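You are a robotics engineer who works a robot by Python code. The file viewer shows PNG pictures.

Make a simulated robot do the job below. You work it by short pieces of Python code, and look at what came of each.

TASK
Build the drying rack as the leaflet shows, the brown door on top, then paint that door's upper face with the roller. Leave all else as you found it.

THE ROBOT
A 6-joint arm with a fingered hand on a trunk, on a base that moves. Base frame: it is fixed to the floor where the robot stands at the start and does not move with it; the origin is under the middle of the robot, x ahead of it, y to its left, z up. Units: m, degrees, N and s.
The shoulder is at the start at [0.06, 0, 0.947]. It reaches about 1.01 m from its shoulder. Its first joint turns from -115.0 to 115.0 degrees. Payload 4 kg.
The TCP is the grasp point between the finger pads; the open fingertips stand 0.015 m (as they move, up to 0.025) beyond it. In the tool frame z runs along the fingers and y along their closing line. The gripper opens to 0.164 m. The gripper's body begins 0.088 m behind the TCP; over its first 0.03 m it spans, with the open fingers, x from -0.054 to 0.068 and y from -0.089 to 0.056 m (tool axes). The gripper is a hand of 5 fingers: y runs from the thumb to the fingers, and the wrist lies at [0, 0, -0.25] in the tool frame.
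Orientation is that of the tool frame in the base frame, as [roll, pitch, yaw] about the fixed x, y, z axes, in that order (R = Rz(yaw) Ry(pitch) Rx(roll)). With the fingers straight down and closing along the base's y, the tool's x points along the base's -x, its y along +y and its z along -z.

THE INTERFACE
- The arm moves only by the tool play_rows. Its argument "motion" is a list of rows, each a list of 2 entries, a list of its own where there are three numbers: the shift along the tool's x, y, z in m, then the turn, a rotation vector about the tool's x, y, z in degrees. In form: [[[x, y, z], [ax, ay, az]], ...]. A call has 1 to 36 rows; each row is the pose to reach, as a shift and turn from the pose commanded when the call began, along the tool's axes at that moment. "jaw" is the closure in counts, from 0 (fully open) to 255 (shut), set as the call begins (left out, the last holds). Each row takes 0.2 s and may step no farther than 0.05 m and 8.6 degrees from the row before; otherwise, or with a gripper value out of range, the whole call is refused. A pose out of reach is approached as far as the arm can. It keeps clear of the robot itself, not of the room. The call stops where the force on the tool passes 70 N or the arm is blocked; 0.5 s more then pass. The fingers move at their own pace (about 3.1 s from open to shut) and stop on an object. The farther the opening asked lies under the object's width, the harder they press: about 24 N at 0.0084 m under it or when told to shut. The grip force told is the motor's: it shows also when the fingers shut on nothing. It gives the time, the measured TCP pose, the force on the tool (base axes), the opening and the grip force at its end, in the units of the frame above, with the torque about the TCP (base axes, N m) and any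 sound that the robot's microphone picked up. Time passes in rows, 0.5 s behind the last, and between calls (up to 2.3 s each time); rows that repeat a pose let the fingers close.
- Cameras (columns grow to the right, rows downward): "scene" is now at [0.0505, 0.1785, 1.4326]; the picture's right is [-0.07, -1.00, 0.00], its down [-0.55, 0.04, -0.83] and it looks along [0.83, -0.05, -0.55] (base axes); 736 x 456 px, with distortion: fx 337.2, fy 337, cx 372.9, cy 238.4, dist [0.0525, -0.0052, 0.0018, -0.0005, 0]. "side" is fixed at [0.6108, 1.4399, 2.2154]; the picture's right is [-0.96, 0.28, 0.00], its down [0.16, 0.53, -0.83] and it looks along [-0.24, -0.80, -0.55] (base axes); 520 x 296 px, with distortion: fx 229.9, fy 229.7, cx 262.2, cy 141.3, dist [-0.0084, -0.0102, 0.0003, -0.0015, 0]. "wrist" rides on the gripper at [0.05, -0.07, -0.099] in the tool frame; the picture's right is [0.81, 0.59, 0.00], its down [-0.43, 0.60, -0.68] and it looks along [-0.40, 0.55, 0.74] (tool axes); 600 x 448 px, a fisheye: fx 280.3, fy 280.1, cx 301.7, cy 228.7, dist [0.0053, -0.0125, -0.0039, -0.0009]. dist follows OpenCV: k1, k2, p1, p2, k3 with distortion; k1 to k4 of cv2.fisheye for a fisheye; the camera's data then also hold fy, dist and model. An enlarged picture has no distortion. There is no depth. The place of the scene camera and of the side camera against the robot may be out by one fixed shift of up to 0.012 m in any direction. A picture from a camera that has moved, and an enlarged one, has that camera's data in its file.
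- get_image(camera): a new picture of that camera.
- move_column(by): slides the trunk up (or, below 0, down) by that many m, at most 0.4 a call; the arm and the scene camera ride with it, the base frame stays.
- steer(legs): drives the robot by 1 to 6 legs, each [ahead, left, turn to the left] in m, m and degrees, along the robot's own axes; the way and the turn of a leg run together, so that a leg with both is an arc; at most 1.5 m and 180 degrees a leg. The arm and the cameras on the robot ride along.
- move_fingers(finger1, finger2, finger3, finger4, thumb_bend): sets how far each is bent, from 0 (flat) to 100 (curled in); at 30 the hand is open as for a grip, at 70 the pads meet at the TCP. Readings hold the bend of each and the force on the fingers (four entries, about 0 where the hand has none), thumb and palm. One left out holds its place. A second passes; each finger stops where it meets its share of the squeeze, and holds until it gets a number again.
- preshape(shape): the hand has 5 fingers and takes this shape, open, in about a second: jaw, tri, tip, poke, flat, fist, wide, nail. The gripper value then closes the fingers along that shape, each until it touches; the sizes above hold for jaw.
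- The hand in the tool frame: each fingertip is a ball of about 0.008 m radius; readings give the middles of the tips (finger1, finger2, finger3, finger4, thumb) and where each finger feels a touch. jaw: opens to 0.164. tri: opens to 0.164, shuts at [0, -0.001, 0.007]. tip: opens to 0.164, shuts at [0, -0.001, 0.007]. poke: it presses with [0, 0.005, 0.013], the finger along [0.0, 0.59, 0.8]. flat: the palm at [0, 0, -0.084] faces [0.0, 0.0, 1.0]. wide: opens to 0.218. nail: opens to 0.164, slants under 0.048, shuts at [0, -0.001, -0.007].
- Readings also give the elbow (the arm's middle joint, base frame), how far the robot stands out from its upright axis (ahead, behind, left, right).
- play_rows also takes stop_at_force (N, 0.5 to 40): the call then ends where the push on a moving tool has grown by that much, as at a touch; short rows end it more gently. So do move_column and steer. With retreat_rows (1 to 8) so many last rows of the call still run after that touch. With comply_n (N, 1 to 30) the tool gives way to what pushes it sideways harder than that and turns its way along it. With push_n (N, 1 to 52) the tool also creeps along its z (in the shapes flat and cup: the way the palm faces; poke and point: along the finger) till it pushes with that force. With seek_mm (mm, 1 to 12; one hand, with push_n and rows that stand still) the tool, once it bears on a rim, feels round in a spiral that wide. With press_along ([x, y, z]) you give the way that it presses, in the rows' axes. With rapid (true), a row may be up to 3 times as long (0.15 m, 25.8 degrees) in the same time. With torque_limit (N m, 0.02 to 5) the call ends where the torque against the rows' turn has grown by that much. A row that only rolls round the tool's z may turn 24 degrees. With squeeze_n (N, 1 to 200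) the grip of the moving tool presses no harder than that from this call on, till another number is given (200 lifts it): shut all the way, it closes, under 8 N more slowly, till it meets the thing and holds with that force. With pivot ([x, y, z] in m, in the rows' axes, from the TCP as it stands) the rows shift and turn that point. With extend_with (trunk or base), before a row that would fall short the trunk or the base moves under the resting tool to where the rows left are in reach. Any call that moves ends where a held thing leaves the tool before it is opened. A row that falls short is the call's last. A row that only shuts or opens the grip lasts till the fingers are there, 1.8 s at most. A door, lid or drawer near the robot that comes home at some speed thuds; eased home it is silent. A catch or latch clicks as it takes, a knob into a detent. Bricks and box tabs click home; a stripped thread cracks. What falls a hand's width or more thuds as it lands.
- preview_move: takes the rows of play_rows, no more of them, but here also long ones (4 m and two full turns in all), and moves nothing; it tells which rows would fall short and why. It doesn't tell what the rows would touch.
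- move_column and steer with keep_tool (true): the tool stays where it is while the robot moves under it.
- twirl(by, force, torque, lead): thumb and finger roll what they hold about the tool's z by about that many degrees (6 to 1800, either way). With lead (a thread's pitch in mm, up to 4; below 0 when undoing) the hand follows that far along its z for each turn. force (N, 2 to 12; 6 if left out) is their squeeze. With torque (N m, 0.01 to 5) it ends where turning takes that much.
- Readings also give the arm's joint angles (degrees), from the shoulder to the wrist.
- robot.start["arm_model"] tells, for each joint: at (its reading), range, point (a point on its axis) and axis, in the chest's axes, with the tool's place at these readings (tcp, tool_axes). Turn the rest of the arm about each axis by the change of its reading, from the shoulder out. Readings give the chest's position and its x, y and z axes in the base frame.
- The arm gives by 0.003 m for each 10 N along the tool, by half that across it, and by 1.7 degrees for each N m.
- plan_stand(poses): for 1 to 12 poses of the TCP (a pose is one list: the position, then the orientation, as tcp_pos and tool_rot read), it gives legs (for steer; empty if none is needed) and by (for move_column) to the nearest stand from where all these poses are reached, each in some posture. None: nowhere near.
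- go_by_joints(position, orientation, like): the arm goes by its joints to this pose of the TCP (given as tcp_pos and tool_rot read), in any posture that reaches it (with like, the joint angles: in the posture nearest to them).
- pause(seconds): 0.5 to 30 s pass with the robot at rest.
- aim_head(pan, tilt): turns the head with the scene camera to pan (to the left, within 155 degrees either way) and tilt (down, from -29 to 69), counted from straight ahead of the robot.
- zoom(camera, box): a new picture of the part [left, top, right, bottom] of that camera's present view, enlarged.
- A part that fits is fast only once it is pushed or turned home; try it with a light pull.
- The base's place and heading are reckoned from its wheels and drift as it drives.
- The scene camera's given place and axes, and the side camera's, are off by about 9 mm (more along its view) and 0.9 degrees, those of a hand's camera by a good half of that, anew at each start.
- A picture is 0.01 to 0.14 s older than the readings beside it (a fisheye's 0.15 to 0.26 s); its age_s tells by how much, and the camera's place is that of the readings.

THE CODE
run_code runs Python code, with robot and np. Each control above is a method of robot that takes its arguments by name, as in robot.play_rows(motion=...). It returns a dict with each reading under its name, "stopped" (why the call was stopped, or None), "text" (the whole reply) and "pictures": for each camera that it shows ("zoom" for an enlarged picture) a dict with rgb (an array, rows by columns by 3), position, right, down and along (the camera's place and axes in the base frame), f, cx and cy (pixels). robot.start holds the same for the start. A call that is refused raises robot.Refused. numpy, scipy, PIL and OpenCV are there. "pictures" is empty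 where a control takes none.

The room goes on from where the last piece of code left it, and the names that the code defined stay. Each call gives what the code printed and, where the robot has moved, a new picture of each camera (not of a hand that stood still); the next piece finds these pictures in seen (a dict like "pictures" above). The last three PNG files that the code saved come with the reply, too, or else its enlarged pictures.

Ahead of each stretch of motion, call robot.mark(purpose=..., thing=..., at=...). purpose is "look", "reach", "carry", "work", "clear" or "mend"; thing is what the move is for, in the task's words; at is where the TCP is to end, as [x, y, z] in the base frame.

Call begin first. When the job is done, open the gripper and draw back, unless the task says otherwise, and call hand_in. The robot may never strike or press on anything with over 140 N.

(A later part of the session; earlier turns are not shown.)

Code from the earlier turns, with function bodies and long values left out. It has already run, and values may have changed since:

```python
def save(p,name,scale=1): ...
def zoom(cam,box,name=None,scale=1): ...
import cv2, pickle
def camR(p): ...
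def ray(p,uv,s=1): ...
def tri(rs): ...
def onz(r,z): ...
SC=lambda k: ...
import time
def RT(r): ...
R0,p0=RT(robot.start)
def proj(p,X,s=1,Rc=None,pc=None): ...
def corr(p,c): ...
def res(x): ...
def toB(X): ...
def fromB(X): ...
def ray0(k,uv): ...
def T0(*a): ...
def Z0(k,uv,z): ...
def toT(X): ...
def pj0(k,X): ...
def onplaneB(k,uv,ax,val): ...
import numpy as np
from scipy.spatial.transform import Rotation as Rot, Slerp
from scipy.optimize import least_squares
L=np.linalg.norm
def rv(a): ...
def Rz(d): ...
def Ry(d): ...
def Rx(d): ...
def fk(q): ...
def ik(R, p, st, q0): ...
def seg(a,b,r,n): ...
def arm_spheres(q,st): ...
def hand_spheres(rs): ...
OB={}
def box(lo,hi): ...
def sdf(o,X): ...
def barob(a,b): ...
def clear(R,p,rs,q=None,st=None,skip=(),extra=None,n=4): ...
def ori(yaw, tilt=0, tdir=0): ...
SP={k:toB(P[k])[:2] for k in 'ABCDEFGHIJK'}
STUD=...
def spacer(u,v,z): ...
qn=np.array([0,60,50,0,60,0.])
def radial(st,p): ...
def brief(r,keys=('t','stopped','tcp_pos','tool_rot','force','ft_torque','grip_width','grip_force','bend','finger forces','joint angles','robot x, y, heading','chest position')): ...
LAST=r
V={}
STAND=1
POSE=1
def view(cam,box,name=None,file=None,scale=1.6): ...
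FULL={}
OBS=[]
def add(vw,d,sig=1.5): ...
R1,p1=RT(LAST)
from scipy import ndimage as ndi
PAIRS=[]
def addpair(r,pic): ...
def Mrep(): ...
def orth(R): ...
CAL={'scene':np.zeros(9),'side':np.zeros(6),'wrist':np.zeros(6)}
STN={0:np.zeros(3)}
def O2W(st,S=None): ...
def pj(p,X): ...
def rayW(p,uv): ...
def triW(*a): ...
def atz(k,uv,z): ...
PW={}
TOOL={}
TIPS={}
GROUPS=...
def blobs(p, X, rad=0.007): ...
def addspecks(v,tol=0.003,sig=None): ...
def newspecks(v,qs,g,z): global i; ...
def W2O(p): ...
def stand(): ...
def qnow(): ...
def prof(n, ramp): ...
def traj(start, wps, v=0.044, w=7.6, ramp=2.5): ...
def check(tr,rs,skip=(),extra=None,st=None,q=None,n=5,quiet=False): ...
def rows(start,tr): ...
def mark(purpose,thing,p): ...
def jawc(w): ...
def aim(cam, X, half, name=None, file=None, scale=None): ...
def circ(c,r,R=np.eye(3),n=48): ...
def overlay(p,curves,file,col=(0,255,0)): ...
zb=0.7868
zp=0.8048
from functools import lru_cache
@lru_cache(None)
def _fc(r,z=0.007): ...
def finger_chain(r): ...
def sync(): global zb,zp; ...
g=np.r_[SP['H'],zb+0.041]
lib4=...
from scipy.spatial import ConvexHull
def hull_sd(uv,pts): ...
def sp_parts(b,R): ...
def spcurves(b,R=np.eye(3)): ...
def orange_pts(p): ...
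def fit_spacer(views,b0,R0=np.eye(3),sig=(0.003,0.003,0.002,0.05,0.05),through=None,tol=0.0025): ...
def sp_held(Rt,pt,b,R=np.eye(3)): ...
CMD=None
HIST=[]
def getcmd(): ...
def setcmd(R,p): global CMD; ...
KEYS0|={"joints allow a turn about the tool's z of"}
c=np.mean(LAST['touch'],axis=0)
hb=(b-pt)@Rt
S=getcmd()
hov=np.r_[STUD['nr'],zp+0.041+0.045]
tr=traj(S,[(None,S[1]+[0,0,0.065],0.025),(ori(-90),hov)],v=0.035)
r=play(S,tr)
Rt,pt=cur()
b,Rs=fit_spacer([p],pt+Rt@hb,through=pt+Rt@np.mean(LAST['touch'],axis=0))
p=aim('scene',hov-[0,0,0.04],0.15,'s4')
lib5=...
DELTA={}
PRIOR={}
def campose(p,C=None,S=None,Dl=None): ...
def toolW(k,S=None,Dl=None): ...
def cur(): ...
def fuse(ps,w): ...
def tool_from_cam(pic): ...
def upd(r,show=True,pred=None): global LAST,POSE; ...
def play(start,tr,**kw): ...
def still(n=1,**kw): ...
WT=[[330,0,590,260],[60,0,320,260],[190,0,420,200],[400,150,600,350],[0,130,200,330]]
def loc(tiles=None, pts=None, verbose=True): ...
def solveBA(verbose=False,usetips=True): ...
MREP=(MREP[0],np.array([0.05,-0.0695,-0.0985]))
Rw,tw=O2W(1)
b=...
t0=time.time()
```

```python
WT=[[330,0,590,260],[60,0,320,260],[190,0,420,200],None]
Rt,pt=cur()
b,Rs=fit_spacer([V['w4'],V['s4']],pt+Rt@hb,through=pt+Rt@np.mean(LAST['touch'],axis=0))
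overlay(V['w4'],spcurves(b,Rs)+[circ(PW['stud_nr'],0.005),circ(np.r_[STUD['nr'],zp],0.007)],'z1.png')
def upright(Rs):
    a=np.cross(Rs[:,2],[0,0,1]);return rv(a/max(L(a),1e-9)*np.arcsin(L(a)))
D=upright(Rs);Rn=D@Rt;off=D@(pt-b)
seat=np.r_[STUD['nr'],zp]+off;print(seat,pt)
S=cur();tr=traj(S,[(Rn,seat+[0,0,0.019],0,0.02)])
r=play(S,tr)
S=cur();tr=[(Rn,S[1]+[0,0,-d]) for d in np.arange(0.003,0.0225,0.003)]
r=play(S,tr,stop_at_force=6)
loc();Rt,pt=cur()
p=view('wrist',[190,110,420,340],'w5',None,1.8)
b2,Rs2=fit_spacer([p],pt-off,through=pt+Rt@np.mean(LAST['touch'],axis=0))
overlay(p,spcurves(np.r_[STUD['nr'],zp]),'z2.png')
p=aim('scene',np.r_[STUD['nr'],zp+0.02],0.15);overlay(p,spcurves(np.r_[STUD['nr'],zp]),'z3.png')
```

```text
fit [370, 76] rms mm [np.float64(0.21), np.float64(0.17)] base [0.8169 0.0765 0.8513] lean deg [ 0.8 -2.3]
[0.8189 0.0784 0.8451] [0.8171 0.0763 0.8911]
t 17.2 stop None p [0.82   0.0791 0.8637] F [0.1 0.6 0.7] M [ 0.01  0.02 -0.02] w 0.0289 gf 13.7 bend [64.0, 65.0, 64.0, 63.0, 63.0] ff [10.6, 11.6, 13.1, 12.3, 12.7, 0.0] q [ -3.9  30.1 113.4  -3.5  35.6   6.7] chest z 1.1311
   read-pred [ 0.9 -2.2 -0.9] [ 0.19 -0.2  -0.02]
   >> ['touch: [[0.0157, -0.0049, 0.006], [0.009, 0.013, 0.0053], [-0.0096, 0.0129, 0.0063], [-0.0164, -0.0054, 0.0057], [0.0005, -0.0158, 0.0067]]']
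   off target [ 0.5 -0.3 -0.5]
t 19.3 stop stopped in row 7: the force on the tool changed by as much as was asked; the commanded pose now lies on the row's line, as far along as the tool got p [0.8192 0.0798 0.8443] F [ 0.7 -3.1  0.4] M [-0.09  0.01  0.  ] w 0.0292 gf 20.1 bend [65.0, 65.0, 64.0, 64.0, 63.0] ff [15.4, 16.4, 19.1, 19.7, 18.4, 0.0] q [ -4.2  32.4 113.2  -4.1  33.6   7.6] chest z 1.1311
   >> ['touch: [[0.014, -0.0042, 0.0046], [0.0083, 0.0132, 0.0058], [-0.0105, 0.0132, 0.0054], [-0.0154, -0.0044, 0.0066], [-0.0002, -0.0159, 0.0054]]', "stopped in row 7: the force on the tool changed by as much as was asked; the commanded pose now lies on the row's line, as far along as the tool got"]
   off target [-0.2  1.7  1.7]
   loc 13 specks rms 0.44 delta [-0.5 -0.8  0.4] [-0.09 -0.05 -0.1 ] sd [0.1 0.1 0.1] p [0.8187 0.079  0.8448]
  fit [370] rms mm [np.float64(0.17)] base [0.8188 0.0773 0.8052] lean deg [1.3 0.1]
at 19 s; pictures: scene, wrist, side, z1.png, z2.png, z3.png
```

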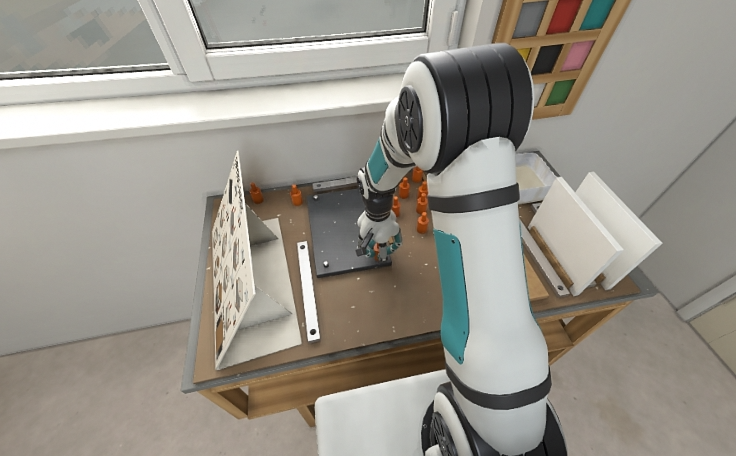

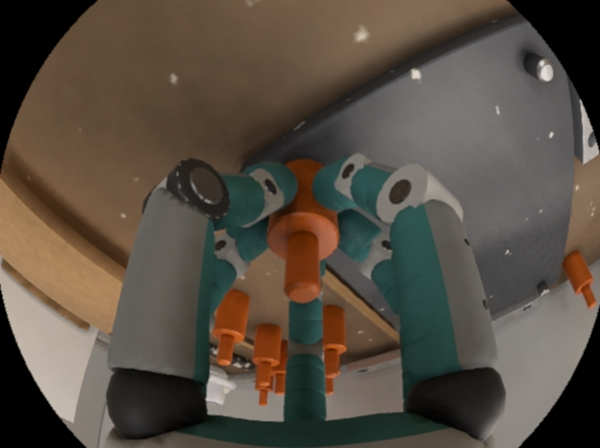

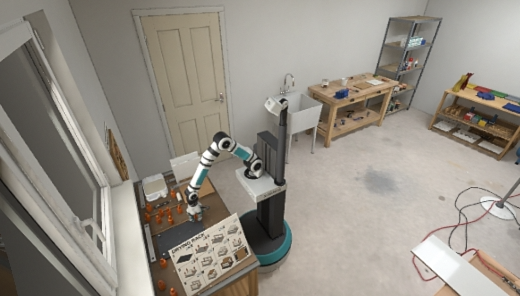

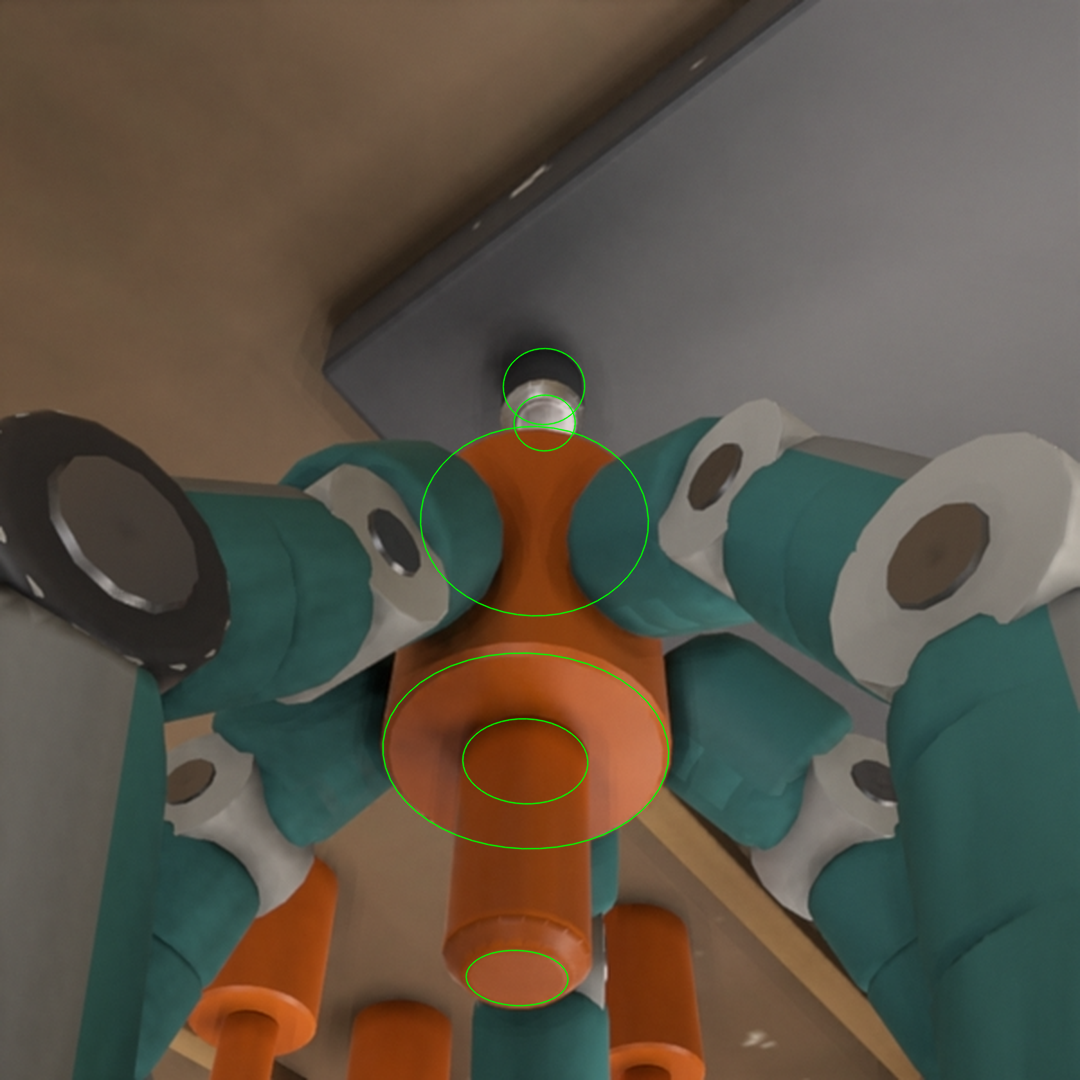

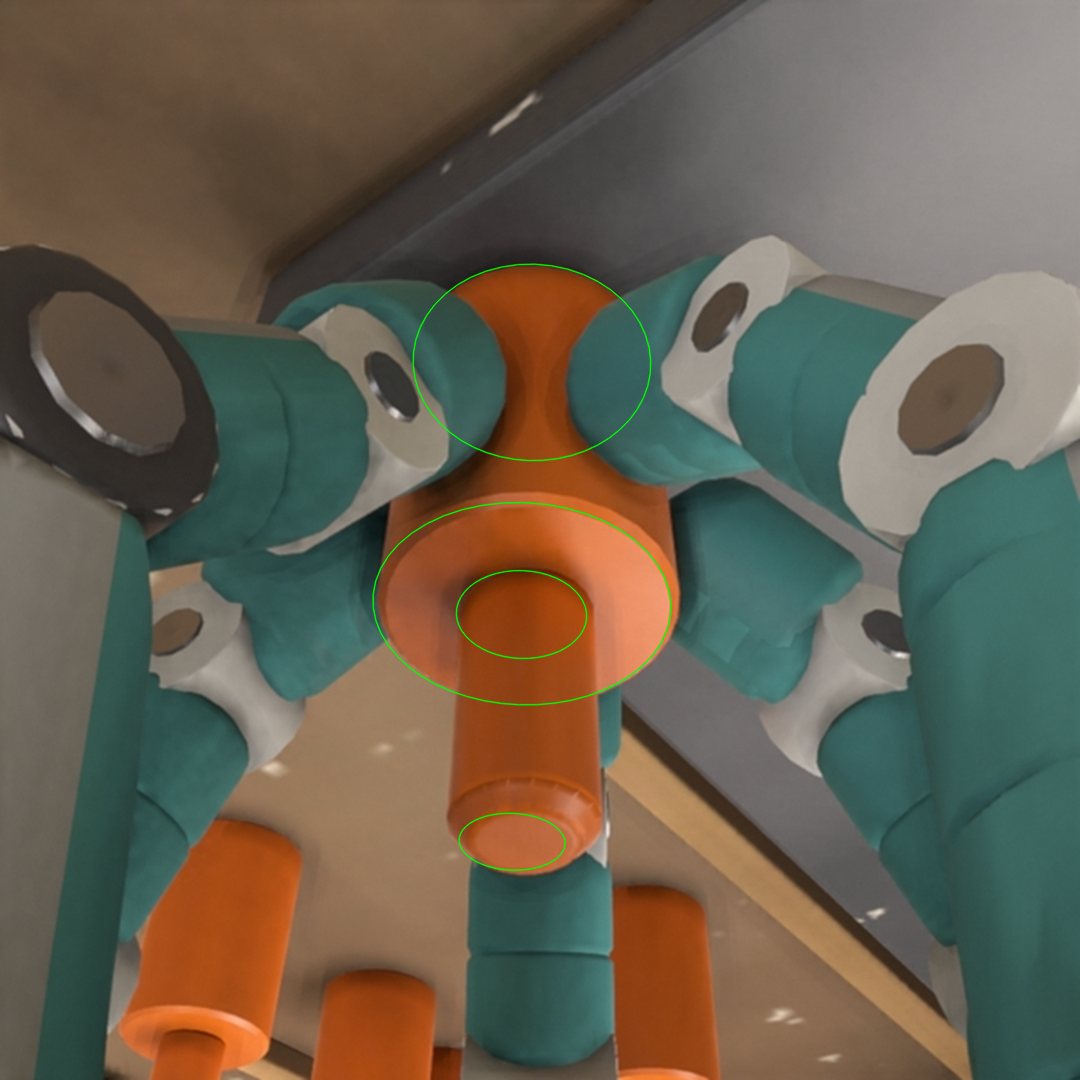

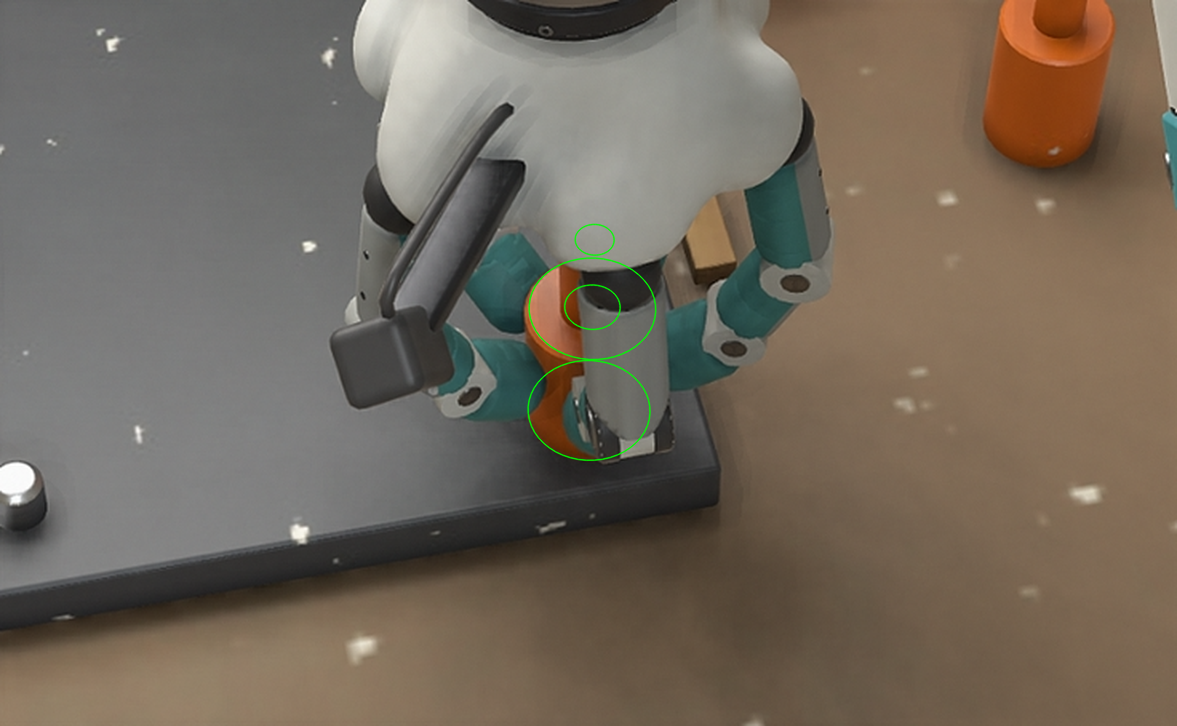

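```python
lib6=r'''
HB=0.044;HT=0.073
def sp_parts(b,R):
    z=R[:,2];n=72
    return [np.r_[circ(b,0.0153,R,n),circ(b+z*0.0007,0.016,R,n),circ(b+z*(HB-0.0007),0.016,R,n),circ(b+z*HB,0.0153,R,n)],np.r_[circ(b+z*HB,0.007,R,n),circ(b+z*(HT-0.0022),0.007,R,n),circ(b+z*HT,0.0048,R,n)]]
def spcurves(b,R=np.eye(3)):
    b=np.array(b);z=R[:,2];return [circ(b,0.016,R),circ(b+z*(HB-0.0007),0.016,R),circ(b+z*HB,0.007,R),circ(b+z*HT,0.0048,R)]
def spacer(u,v,z): c=np.array([u,v]);return ('u',[('c',c,0.016,z,z+HB),('c',c,0.007,z+HB,z+HT)])
def sp_grasp(k,yaw,tilt=0,tdir=None,h=0.034):
    c=np.r_[SP[k],zb+h];tdir=radial(stand(),c)[0] if tdir is None else tdir
    R=ori(yaw,tilt,tdir);return R,c-R[:,2]*0.007
def yawscan(k,tilt=0,tdir=None,yaws=range(-130,-49,8),r=0.033,h=0.034):
    for y in yaws:
        R,p=sp_grasp(k,y,tilt,tdir,h);q,e=ik(R,p,stand(),qn)
        c=min([clear(R,p+[0,0,d],r,q if d==0 else None,stand(),skip=(k,'bench'),n=2) for d in [0,0.01,0.02,0.035]]);print(y,round(e,1),q.round(0),c)
def tocenter():
    Rt,pt=cur();T=np.array([t for t in LAST['touch'] if t is not None and len(t)==3]);return Rt,pt,T
def held_fit(b0,R0=np.eye(3),file='z1.png'):
    Rt,pt,T=tocenter();p=view('wrist',[190,110,420,340],None,None,1.8)
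    b,Rs=fit_spacer([p],b0,R0,sig=(0.003,0.003,0.002,0.08,0.08),through=pt+Rt@T.mean(0) if len(T)==5 else None)
    if file: overlay(p,spcurves(b,Rs),file)
    return b,Rs
def insert(b,Rs,foot,gap=0.017,F=6):
    Rt,pt=S=cur();D=upright(Rs);Rn=D@Rt;off=D@(pt-b);seat=np.array(foot)+off
    tr=traj(S,[(Rn,seat+[0,0,gap],0,0.005)],v=0.005,w=1.5,ramp=1)+[(Rn,seat+[0,0,d]) for d in np.r_[np.arange(gap-0.004,0.001,-0.004),0,-0.002,-0.004]]
    r=play(S,tr,stop_at_force=F);loc();Rt,pt=cur();print('   above seat mm',((pt-seat)*1000).round(1))
    return held_fit(pt-off,file='z2.png')
'''
exec(lib6)
for k in SP: OB[k]=spacer(*SP[k],zb)
OB['nr1']=spacer(*STUD['nr'],zp)
print(held_fit(np.r_[STUD['nr'],zp]))
yawscan('C')
```

```text
fit [361] rms mm [np.float64(0.21)] base [0.8191 0.0772 0.8054] lean deg [0.6 0.5]
(array([0.8191, 0.0772, 0.8054]), array([[ 0.9999, -0.    ,  0.0107],
       [-0.    ,  1.    ,  0.0091],
       [-0.0107, -0.0091,  0.9999]]))
-130 0.0 [ 9. 71. 44. -0. 66. 31.] [(0.0069, 'D', 'f4'), (0.0096, 'E', 'f4')]
-122 0.0 [ 9. 71. 44. -0. 66. 23.] [(0.0007, 'D', 'f4'), (0.0127, 'F', 'f5')]
-114 0.0 [ 9. 71. 44. -0. 66. 15.] [(-0.0049, 'D', 'f4'), (0.0151, 'F', 'f5')]
-106 0.0 [ 9. 71. 44. -0. 66.  7.] [(-0.0085, 'D', 'f4'), (0.0161, 'A', 'f3')]
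-98 0.0 [ 9. 71. 44. -0. 66. -1.] [(-0.0115, 'D', 'f4'), (0.0146, 'A', 'f3')]
-90 0.0 [ 9. 71. 44. -0. 66. -9.] [(-0.008, 'D', 'f4'), (0.0164, 'A', 'f3')]
-82 0.0 [  9.  71.  44.  -0.  66. -17.] [(-0.0036, 'D', 'f4'), (0.0161, 'E', 'f5')]
-74 0.0 [  9.  71.  44.  -0.  66. -25.] [(0.0022, 'D', 'f4'), (0.0108, 'E', 'f5')]
-66 0.0 [  9.  71.  44.  -0.  66. -33.] [(0.0083, 'E', 'f5'), (0.0085, 'D', 'f4')]
-58 0.0 [  9.  71.  44.  -0.  66. -41.] [(0.0069, 'D', 'f5'), (0.0096, 'E', 'f5')]
-50 0.0 [  9.  71.  44.  -0.  66. -49.] [(0.0007, 'D', 'f5'), (0.0127, 'F', 'f1')]
at 19 s; pictures: z1.png
```

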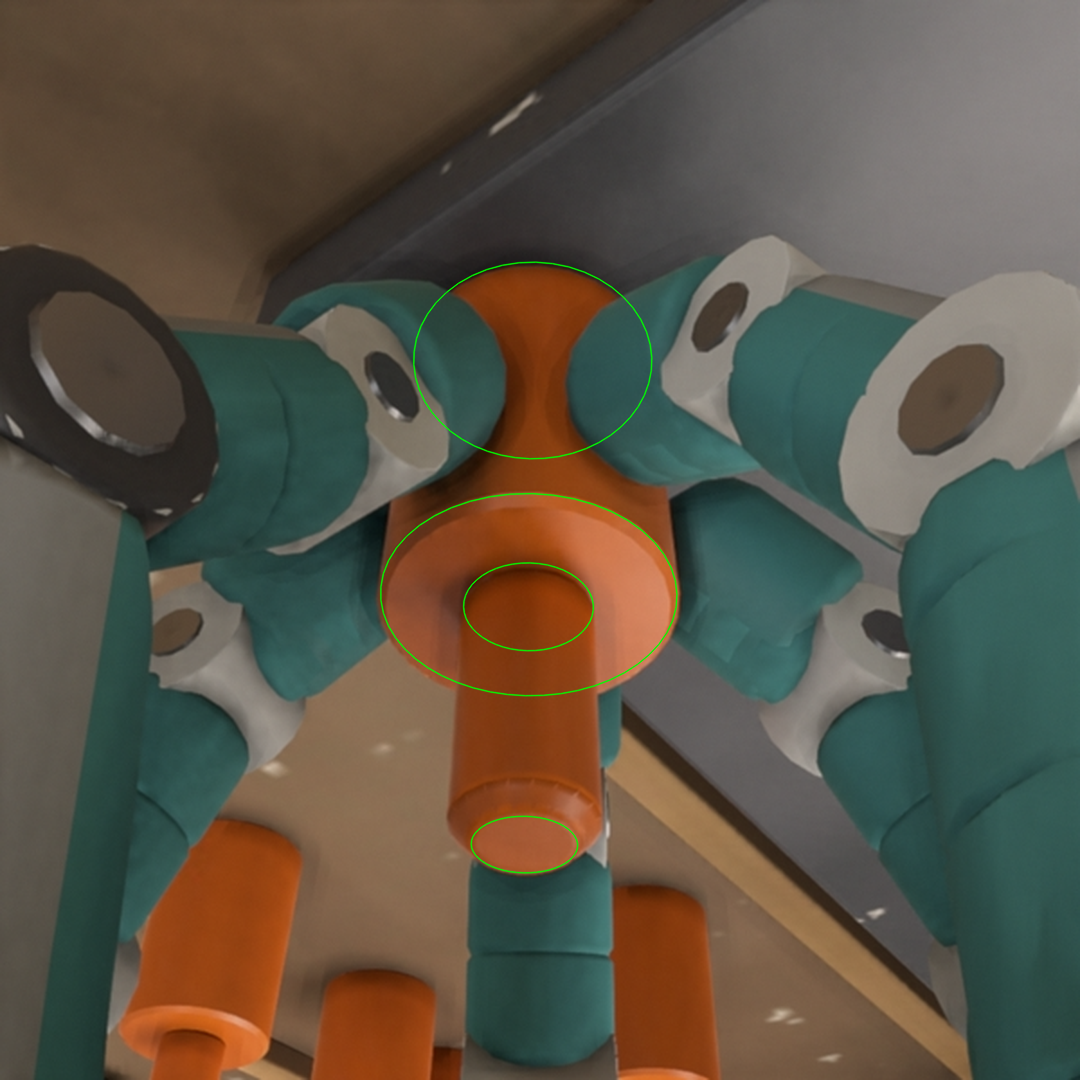

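```python
HB=0.045
def sp_parts(b,R):
    z=R[:,2];n=72
    return [np.r_[circ(b,0.0148,R,n),circ(b+z*0.0012,0.016,R,n),circ(b+z*(HB-0.0015),0.016,R,n),circ(b+z*HB,0.0145,R,n)],np.r_[circ(b+z*HB,0.007,R,n),circ(b+z*(HT-0.0022),0.007,R,n),circ(b+z*HT,0.0048,R,n)]]
UP=np.array([0,0,1.])
def zero_first(S,tr): return [S]+tr
S=cur();Rg,pg=sp_grasp('C',-64)
tr=zero_first(S,traj(S,[(None,np.r_[S[1][:2],0.912],0.02),(Rg,np.r_[pg[:2],0.905],0.02),(Rg,pg,0,0.03)]))
e,bb,_=check(tr,0.033)
if e<0.5 and bb[0][0]>0.004:
    mark('reach','spacer',pg)
    r=play(S,tr,jaw=jawc(0.05));loc()
    p=view('wrist',[190,110,420,340],None,None,1.8);overlay(p,spcurves(np.r_[SP['C'],zb]),'z1.png');print(cur()[1]-pg)
    aim('scene',np.r_[STUD['nr'],zp+0.03],0.2,None,'z2.png')
```

```text
16 rows; ik err 0.0 qmin [ -4.  26.  44.  -4.  33. -35.] qmax [  9.  71. 114.  -0.  70.   8.] dq 13.0 
   [(0.0071, 'nr1', 't4', 0), (0.0083, 'E', 'f5', 15), (0.0087, 'C', 't2', 14), (0.0101, 'D', 'f4', 15), (0.0164, 'F', 'f1', 15)]
t 23.9 stop None p [ 1.0572 -0.0572  0.8279] F [-0.8 -0.1 -0.1] M [-0.   -0.01  0.05] w 0.0501 gf 0.0 bend [58.0, 58.0, 58.0, 58.0, 58.0] ff [0.1, 0.0, 0.0, 0.0, 0.0, 0.0] q [  8.8  70.7  43.3   0.1  65.9 -35. ] chest z 1.1302
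   read-pred [-0.3 -2.4  1.3] [ 0.04 -0.1  -0.23]
   off target [ 0.4 -0.2 -0.1]
   loc 5 specks rms 0.31 delta [-0.7 -0.8  2.4] [-0.12  0.01 -0.13] sd [0.1 0.3 0.2] p [ 1.0565 -0.058   0.8303]
[-0.     -0.0005  0.002 ]
at 24 s; pictures: scene, wrist, side, z1.png, z2.png
```

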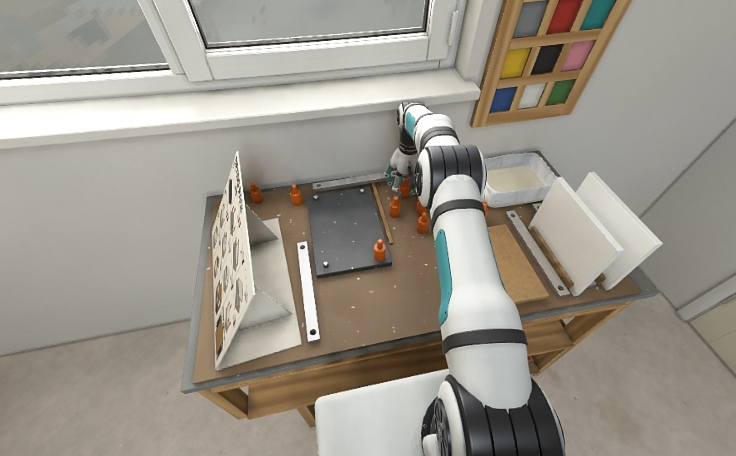

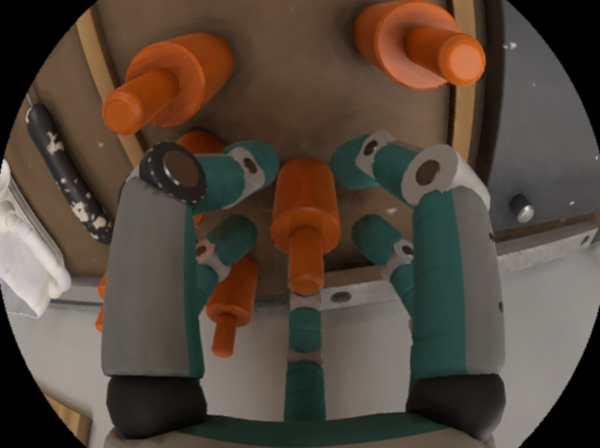

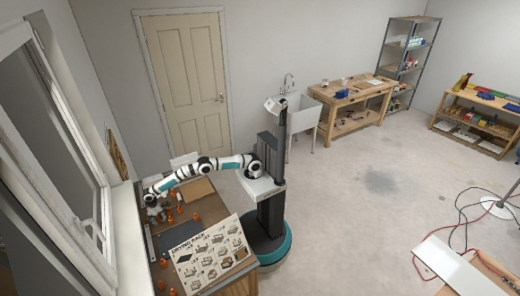

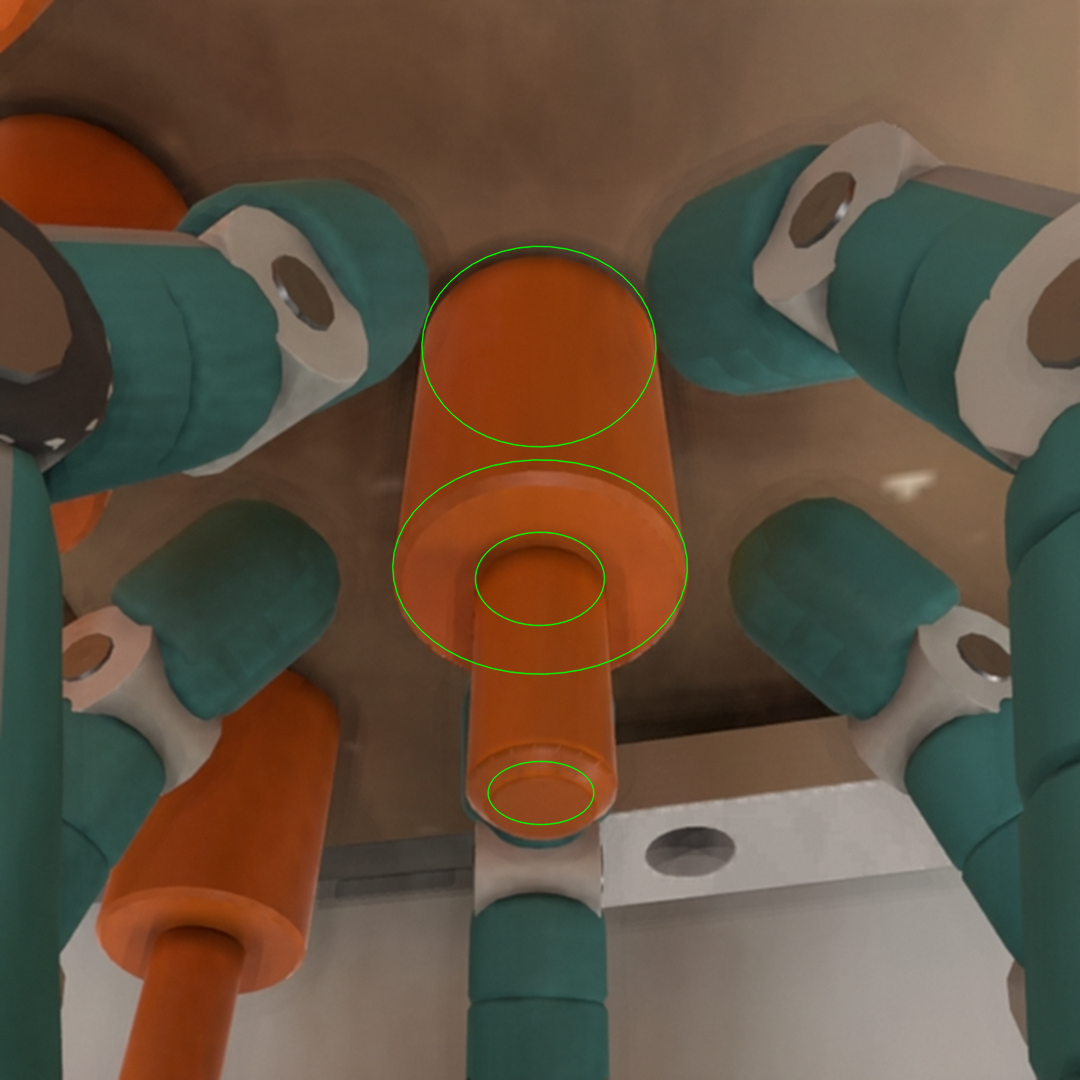

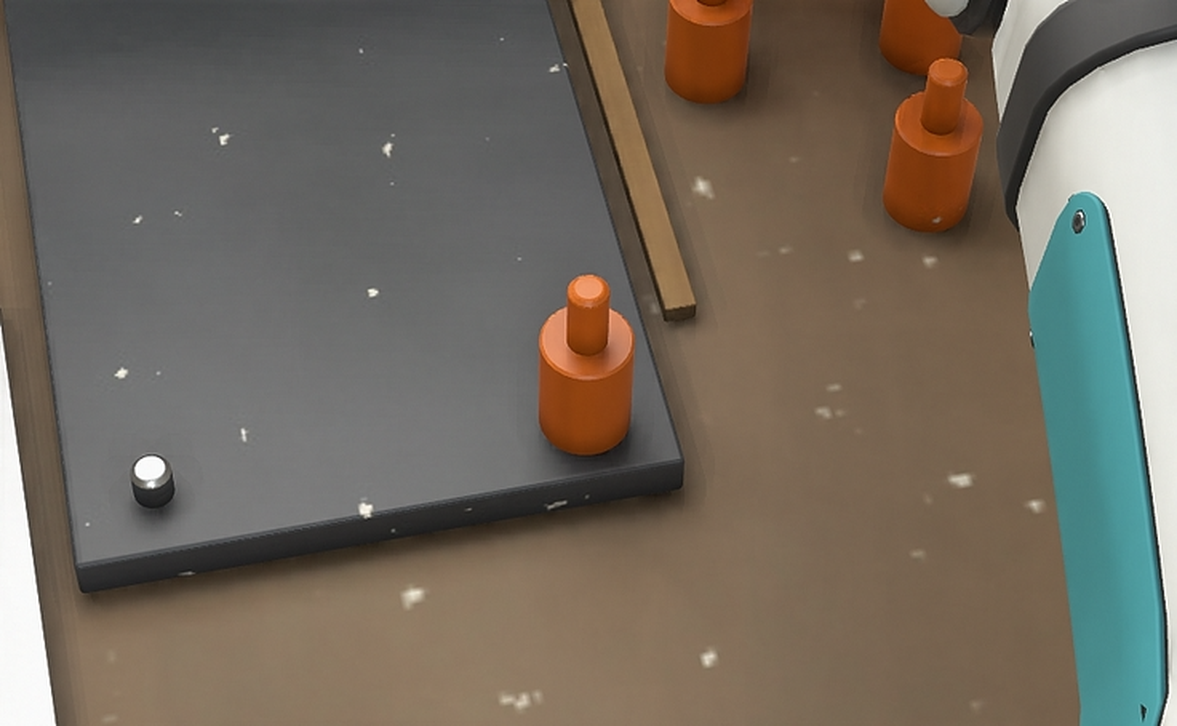

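```python
def carry_spacer(k,foot,Rp,zsafe,via=None,go=True,gap=0.022,lift=None):
    S=cur();b0=np.r_[SP[k],zb];ob=OB.pop(k)
    # the hand centres the spacer on its axis
    c=S[1]+S[0][:,2]*0.007;b0=np.r_[c[:2],zb];ex=sp_held(*S,b0);hb=(b0-S[1])@S[0]
    hov=np.array(foot)+UP*gap-Rp@hb
    w=[(None,np.r_[S[1][:2],zsafe] if lift is None else lift,0.025)]+(via or [])+[(Rp,np.r_[hov[:2],max(zsafe-0.01,hov[2]+0.01)],0.04),(Rp,hov,0,0.03)]
    tr=[S]+traj(S,w);e,bb,_=check(tr[2:],0.022,extra=ex,skip=('bench',))
    if not go or e>0.5 or bb[0][0]<0.003: OB[k]=ob;print('NOT MOVED');return
    SP.pop(k);mark('carry','spacer',hov-UP*gap)
    play(S,tr,jaw=255);loc();Rt,pt=cur()
    return held_fit(pt+Rt@hb,Rt@S[0].T@Rz(0) if False else np.eye(3))
b,Rs=carry_spacer('C',np.r_[STUD['nl'],zp],ori(-75),0.925)
```

```text
15 rows; ik err 0.0 qmin [-20.  29.  44.  -0.  40. -35.] qmax [  9.  68. 107.   0.  71.   5.] dq 11.0 
   [(0.0222, 'D', 'f4', 0), (0.0244, 'plate', 'held', 14), (0.0257, 'F', 'held', 4), (0.0314, 'E', 'f5', 0), (0.0369, 'sill', 'body', 1)]
t 28.5 stop None p [0.8191 0.2271 0.869 ] F [-0.7 -0.8 -1.2] M [ 0.   -0.02 -0.02] w 0.0259 gf 14.2 bend [65.0, 64.0, 63.0, 64.0, 64.0] ff [12.1, 14.3, 14.3, 12.5, 13.4, 0.0] q [-19.5  33.  106.8   0.5  40.2   3.9] chest z 1.1296
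   read-pred [0.7 0.7 1.2] [0.05 0.16 0.14]
   >> ['touch: [[0.0133, -0.0045, 0.0059], [0.0094, 0.0148, 0.0064], [-0.0099, 0.0143, 0.0064], [-0.0146, -0.0052, 0.0059], [0.0005, -0.0139, 0.0057]]']
   off target [-0.1 -0.1  0.3]
   loc 9 specks rms 0.25 delta [-1.   0.8  3.4] [-0.04  0.05 -0.08] sd [0.3 0.2 0.3] p [0.8181 0.2279 0.8724]
  fit [263] rms mm [np.float64(0.26)] base [0.8198 0.2278 0.8283] lean deg [ 1.8 -0.7]
at 28 s; pictures: scene, wrist, side, z1.png
```

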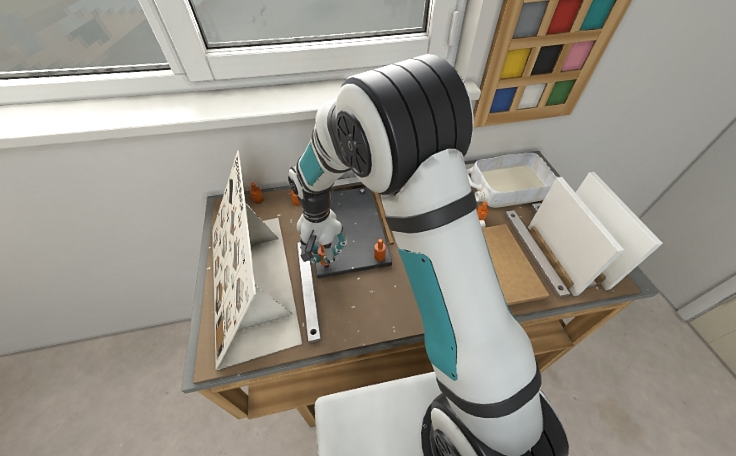

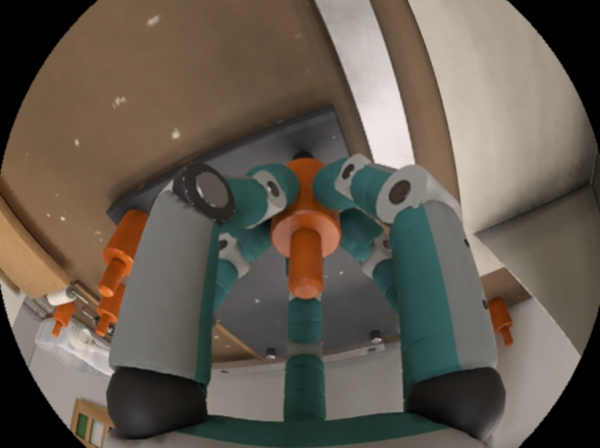

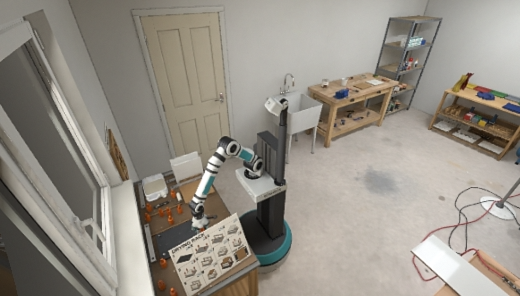

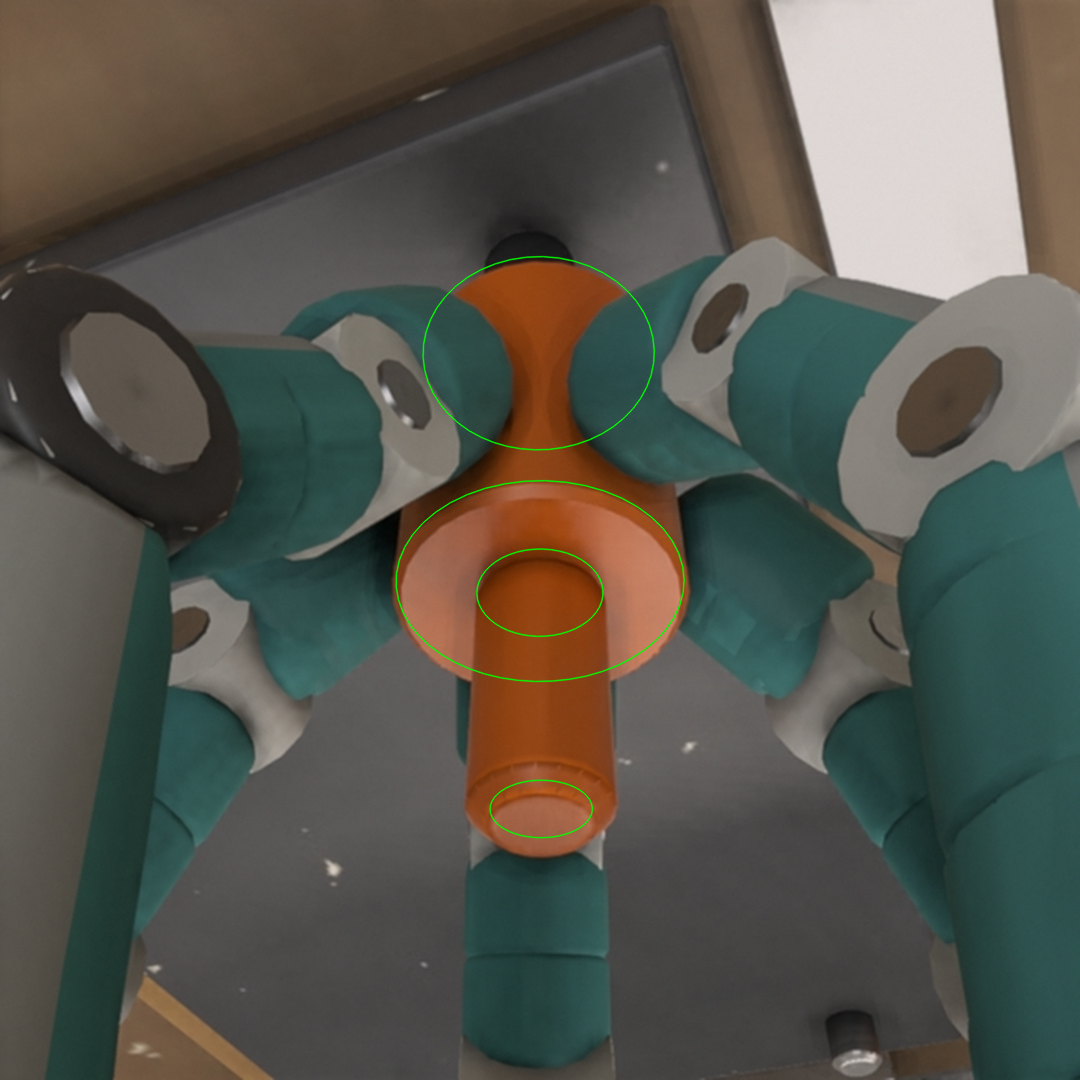

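```python
def fit_spacer(views,b0,R0=np.eye(3),sig=(0.003,0.003,0.003,0.05,0.05),through=None,starts=(-0.003,0,0.003)):
    pts=[orange_pts(p) for p in views];cams=[campose(p) for p in views]
    def pose(x):
        R=rv([x[3],x[4],0])@R0;return b0+x[:3]+(R0[:,2]-R[:,2])*0.034,R
    def sd(x,j,q):
        p=views[j];b,R=pose(x);return np.min([hull_sd(proj(p,X,p['scale'],*cams[j]),q) for X in sp_parts(b,R)],axis=0)*L(b0-cams[j][1])/p['f']/p['scale']
    best=None;J=range(len(views))
    for z0 in starts:
        x=np.array([0,0,z0,0,0.])
        for t in [0.003,0.002,0.001,0.0006,0.0005]:
            sel=[pts[j][np.abs(sd(x,j,pts[j]))<t][::3] for j in J]
            def f(x):
                o=[sd(x,j,sel[j])/0.0003*np.sqrt(40/max(len(sel[j]),40)) for j in J]+[x/np.array(sig)]
                if through is not None: b,R=pose(x);o.append(((through-b)@R)[:2]/0.0004)
                return np.concatenate(o)
            x=least_squares(f,x,loss='soft_l1',x_scale=[.001,.001,.001,.02,.02],max_nfev=8).x
        sc=sum(np.exp(-(sd(x,j,pts[j])/0.0003)**2).sum() for j in J)
        if best is None or sc>best[0]: best=(sc,x,sel)
    sc,x,sel=best;b,R=pose(x);print('  fit',round(sc),[len(q) for q in sel],'base',b,'lean deg',np.degrees(R[:2,2]).round(1))
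    return b,R
def held_fit(b0,R0=np.eye(3),file='z1.png',scene=None):
    Rt,pt,T=tocenter();vs=[view('wrist',[190,110,420,340],None,None,1.8)]
    if scene: vs.append(aim('scene',b0+[0,0,0.02],0.15))
    b,Rs=fit_spacer(vs[:1],b0,R0,sig=(0.003,0.003,0.003,0.08,0.08),through=pt+Rt@T.mean(0) if len(T)==5 else None)
    if file: overlay(vs[0],spcurves(b,Rs),file)
    if scene: overlay(vs[1],spcurves(b,Rs)+[PW[k] for k in PW if k[0]=='k'],scene)
    print('  in hand',((b-pt)@Rt*1000).round(1))
    return b,Rs
for o in OBS:
    if V[o[0]]['cam']=='wrist' and V[o[0]]['pose']==POSE: print(o[0],o[1],PW[o[1]],(pj(V[o[0]],PW[o[1]])-o[2]).round(1))
b,Rs=held_fit(b+[0,0,0.002],scene='z2.png')
```

```text
w9_1 k50 [ 0.7788 -0.049   0.7872] [-0.1 -0.2]
w9_1 k51 [ 0.7637 -0.0711  0.7872] [-0.1 -0.2]
w9_1 k52 [ 0.7527 -0.0255  0.7872] [-0.  -0.1]
w9_1 k55 [0.7711 0.1466 0.7873] [0.1 0. ]
w9_1 k56 [0.7273 0.0547 0.7873] [-0.1  0.1]
w9_1 k57 [0.6901 0.1748 0.7873] [ 0.1 -0. ]
w9_1 k59 [ 0.7527 -0.0255  0.7872] [-0.  -0.1]
w9_2 k55 [0.7711 0.1466 0.7873] [-0.5 -0.5]
w9_3 k37 [0.9537 0.1228 0.8053] [0.3 0. ]
w9_3 k38 [0.9379 0.2186 0.8053] [ 0.1 -0. ]
w9_3 k50 [ 0.7788 -0.049   0.7872] [0.  0.2]
w9_3 k51 [ 0.7637 -0.0711  0.7872] [0.1 0.1]
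w9_3 k55 [0.7711 0.1466 0.7873] [0.4 0.3]
w9_3 k56 [0.7273 0.0547 0.7873] [0.  0.3]
w9_3 k57 [0.6901 0.1748 0.7873] [-0.1  0.1]
  fit 631 [325] base [0.8188 0.2285 0.8301] lean deg [ 2.8 -1.3]
  in hand [ 0.3  0.9 42.2]
at 28 s; pictures: z1.png, z2.png
```

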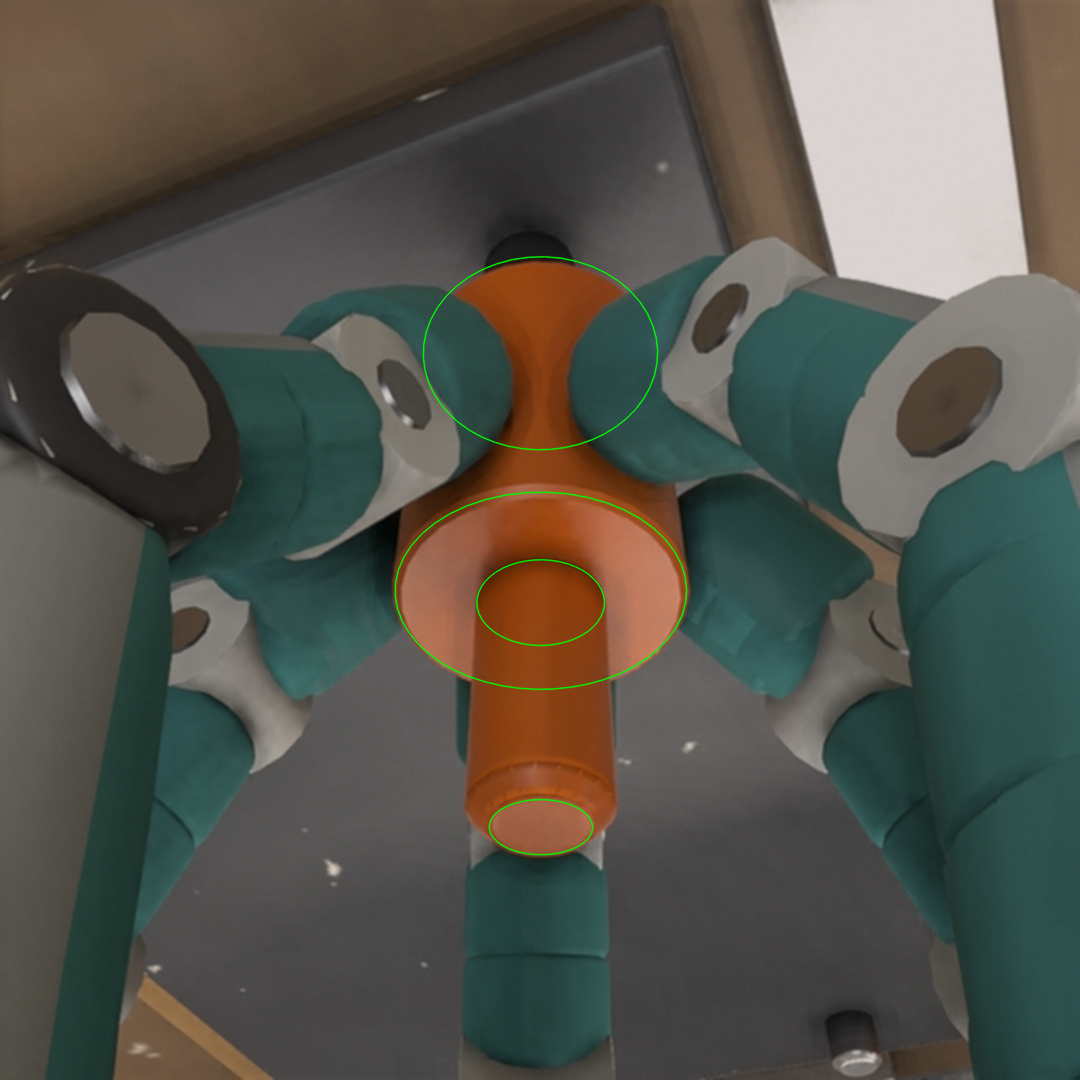

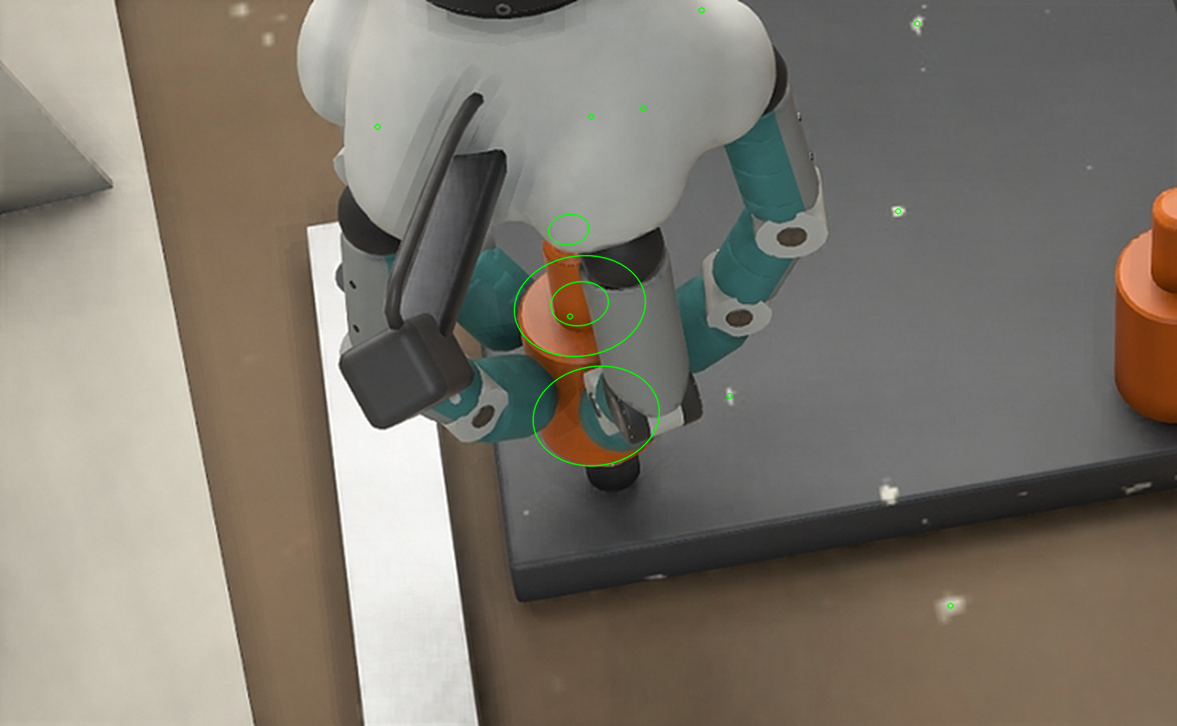

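```python
def held_fit(b0,R0=np.eye(3),file='z1.png',scene=None):
    Rt,pt,T=tocenter();vs=[view('wrist',[190,110,420,340],None,None,1.8)]
    if scene: vs.append(aim('scene',b0+[0,0,0.02],0.15))
    b,Rs=fit_spacer(vs,b0,R0,sig=(0.003,0.003,0.003,0.08,0.08),through=pt+Rt@T.mean(0) if len(T)==5 else None)
    if file: overlay(vs[0],spcurves(b,Rs),file)
    if scene: overlay(vs[1],spcurves(b,Rs)+[PW[k] for k in PW if k[0]=='k'],scene)
    print('  in hand',((b-pt)@Rt*1000).round(1))
    return b,Rs
b,Rs=held_fit(b,scene='z3.png')
b,Rs=insert(b,Rs,np.r_[STUD['nl'],zp])
```

```text
fit 715 [275, 65] base [0.8184 0.2269 0.8286] lean deg [ 5.2 -0.6]
  in hand [-1.1  0.  43.8]
t 31.1 stop stopped in row 11: the force on the tool changed by as much as was asked; the commanded pose now lies on the row's line, as far along as the tool got p [0.8148 0.2287 0.8478] F [-0.  -0.9  0.9] M [-0.06  0.04 -0.01] w 0.0254 gf 17.1 bend [65.0, 64.0, 63.0, 64.0, 64.0] ff [13.8, 17.3, 17.7, 15.4, 15.7, 0.0] q [-21.   32.9 111.8  -4.6  30.4   9.5] chest z 1.1295
   >> ['touch: [[0.0136, -0.004, 0.0058], [0.0098, 0.0142, 0.0078], [-0.0096, 0.0144, 0.0066], [-0.0153, -0.0041, 0.0056], [0.0, -0.0142, 0.0051]]', "stopped in row 11: the force on the tool changed by as much as was asked; the commanded pose now lies on the row's line, as far along as the tool got"]
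   off target [0.3 0.6 2.9]
   loc 8 specks rms 0.23 delta [-0.3 -1.3  0.1] [ 0.04 -0.03  0.01] sd [0.2 0.2 0.4] p [0.8144 0.2275 0.8479]
   above seat mm [-0.  -0.7 -1. ]
  fit 662 [325] base [0.8189 0.2272 0.8056] lean deg [-1.  -0.3]
  in hand [ 0.   0.5 42.6]
at 31 s; pictures: scene, wrist, side, z1.png, z3.png, z2.png
```

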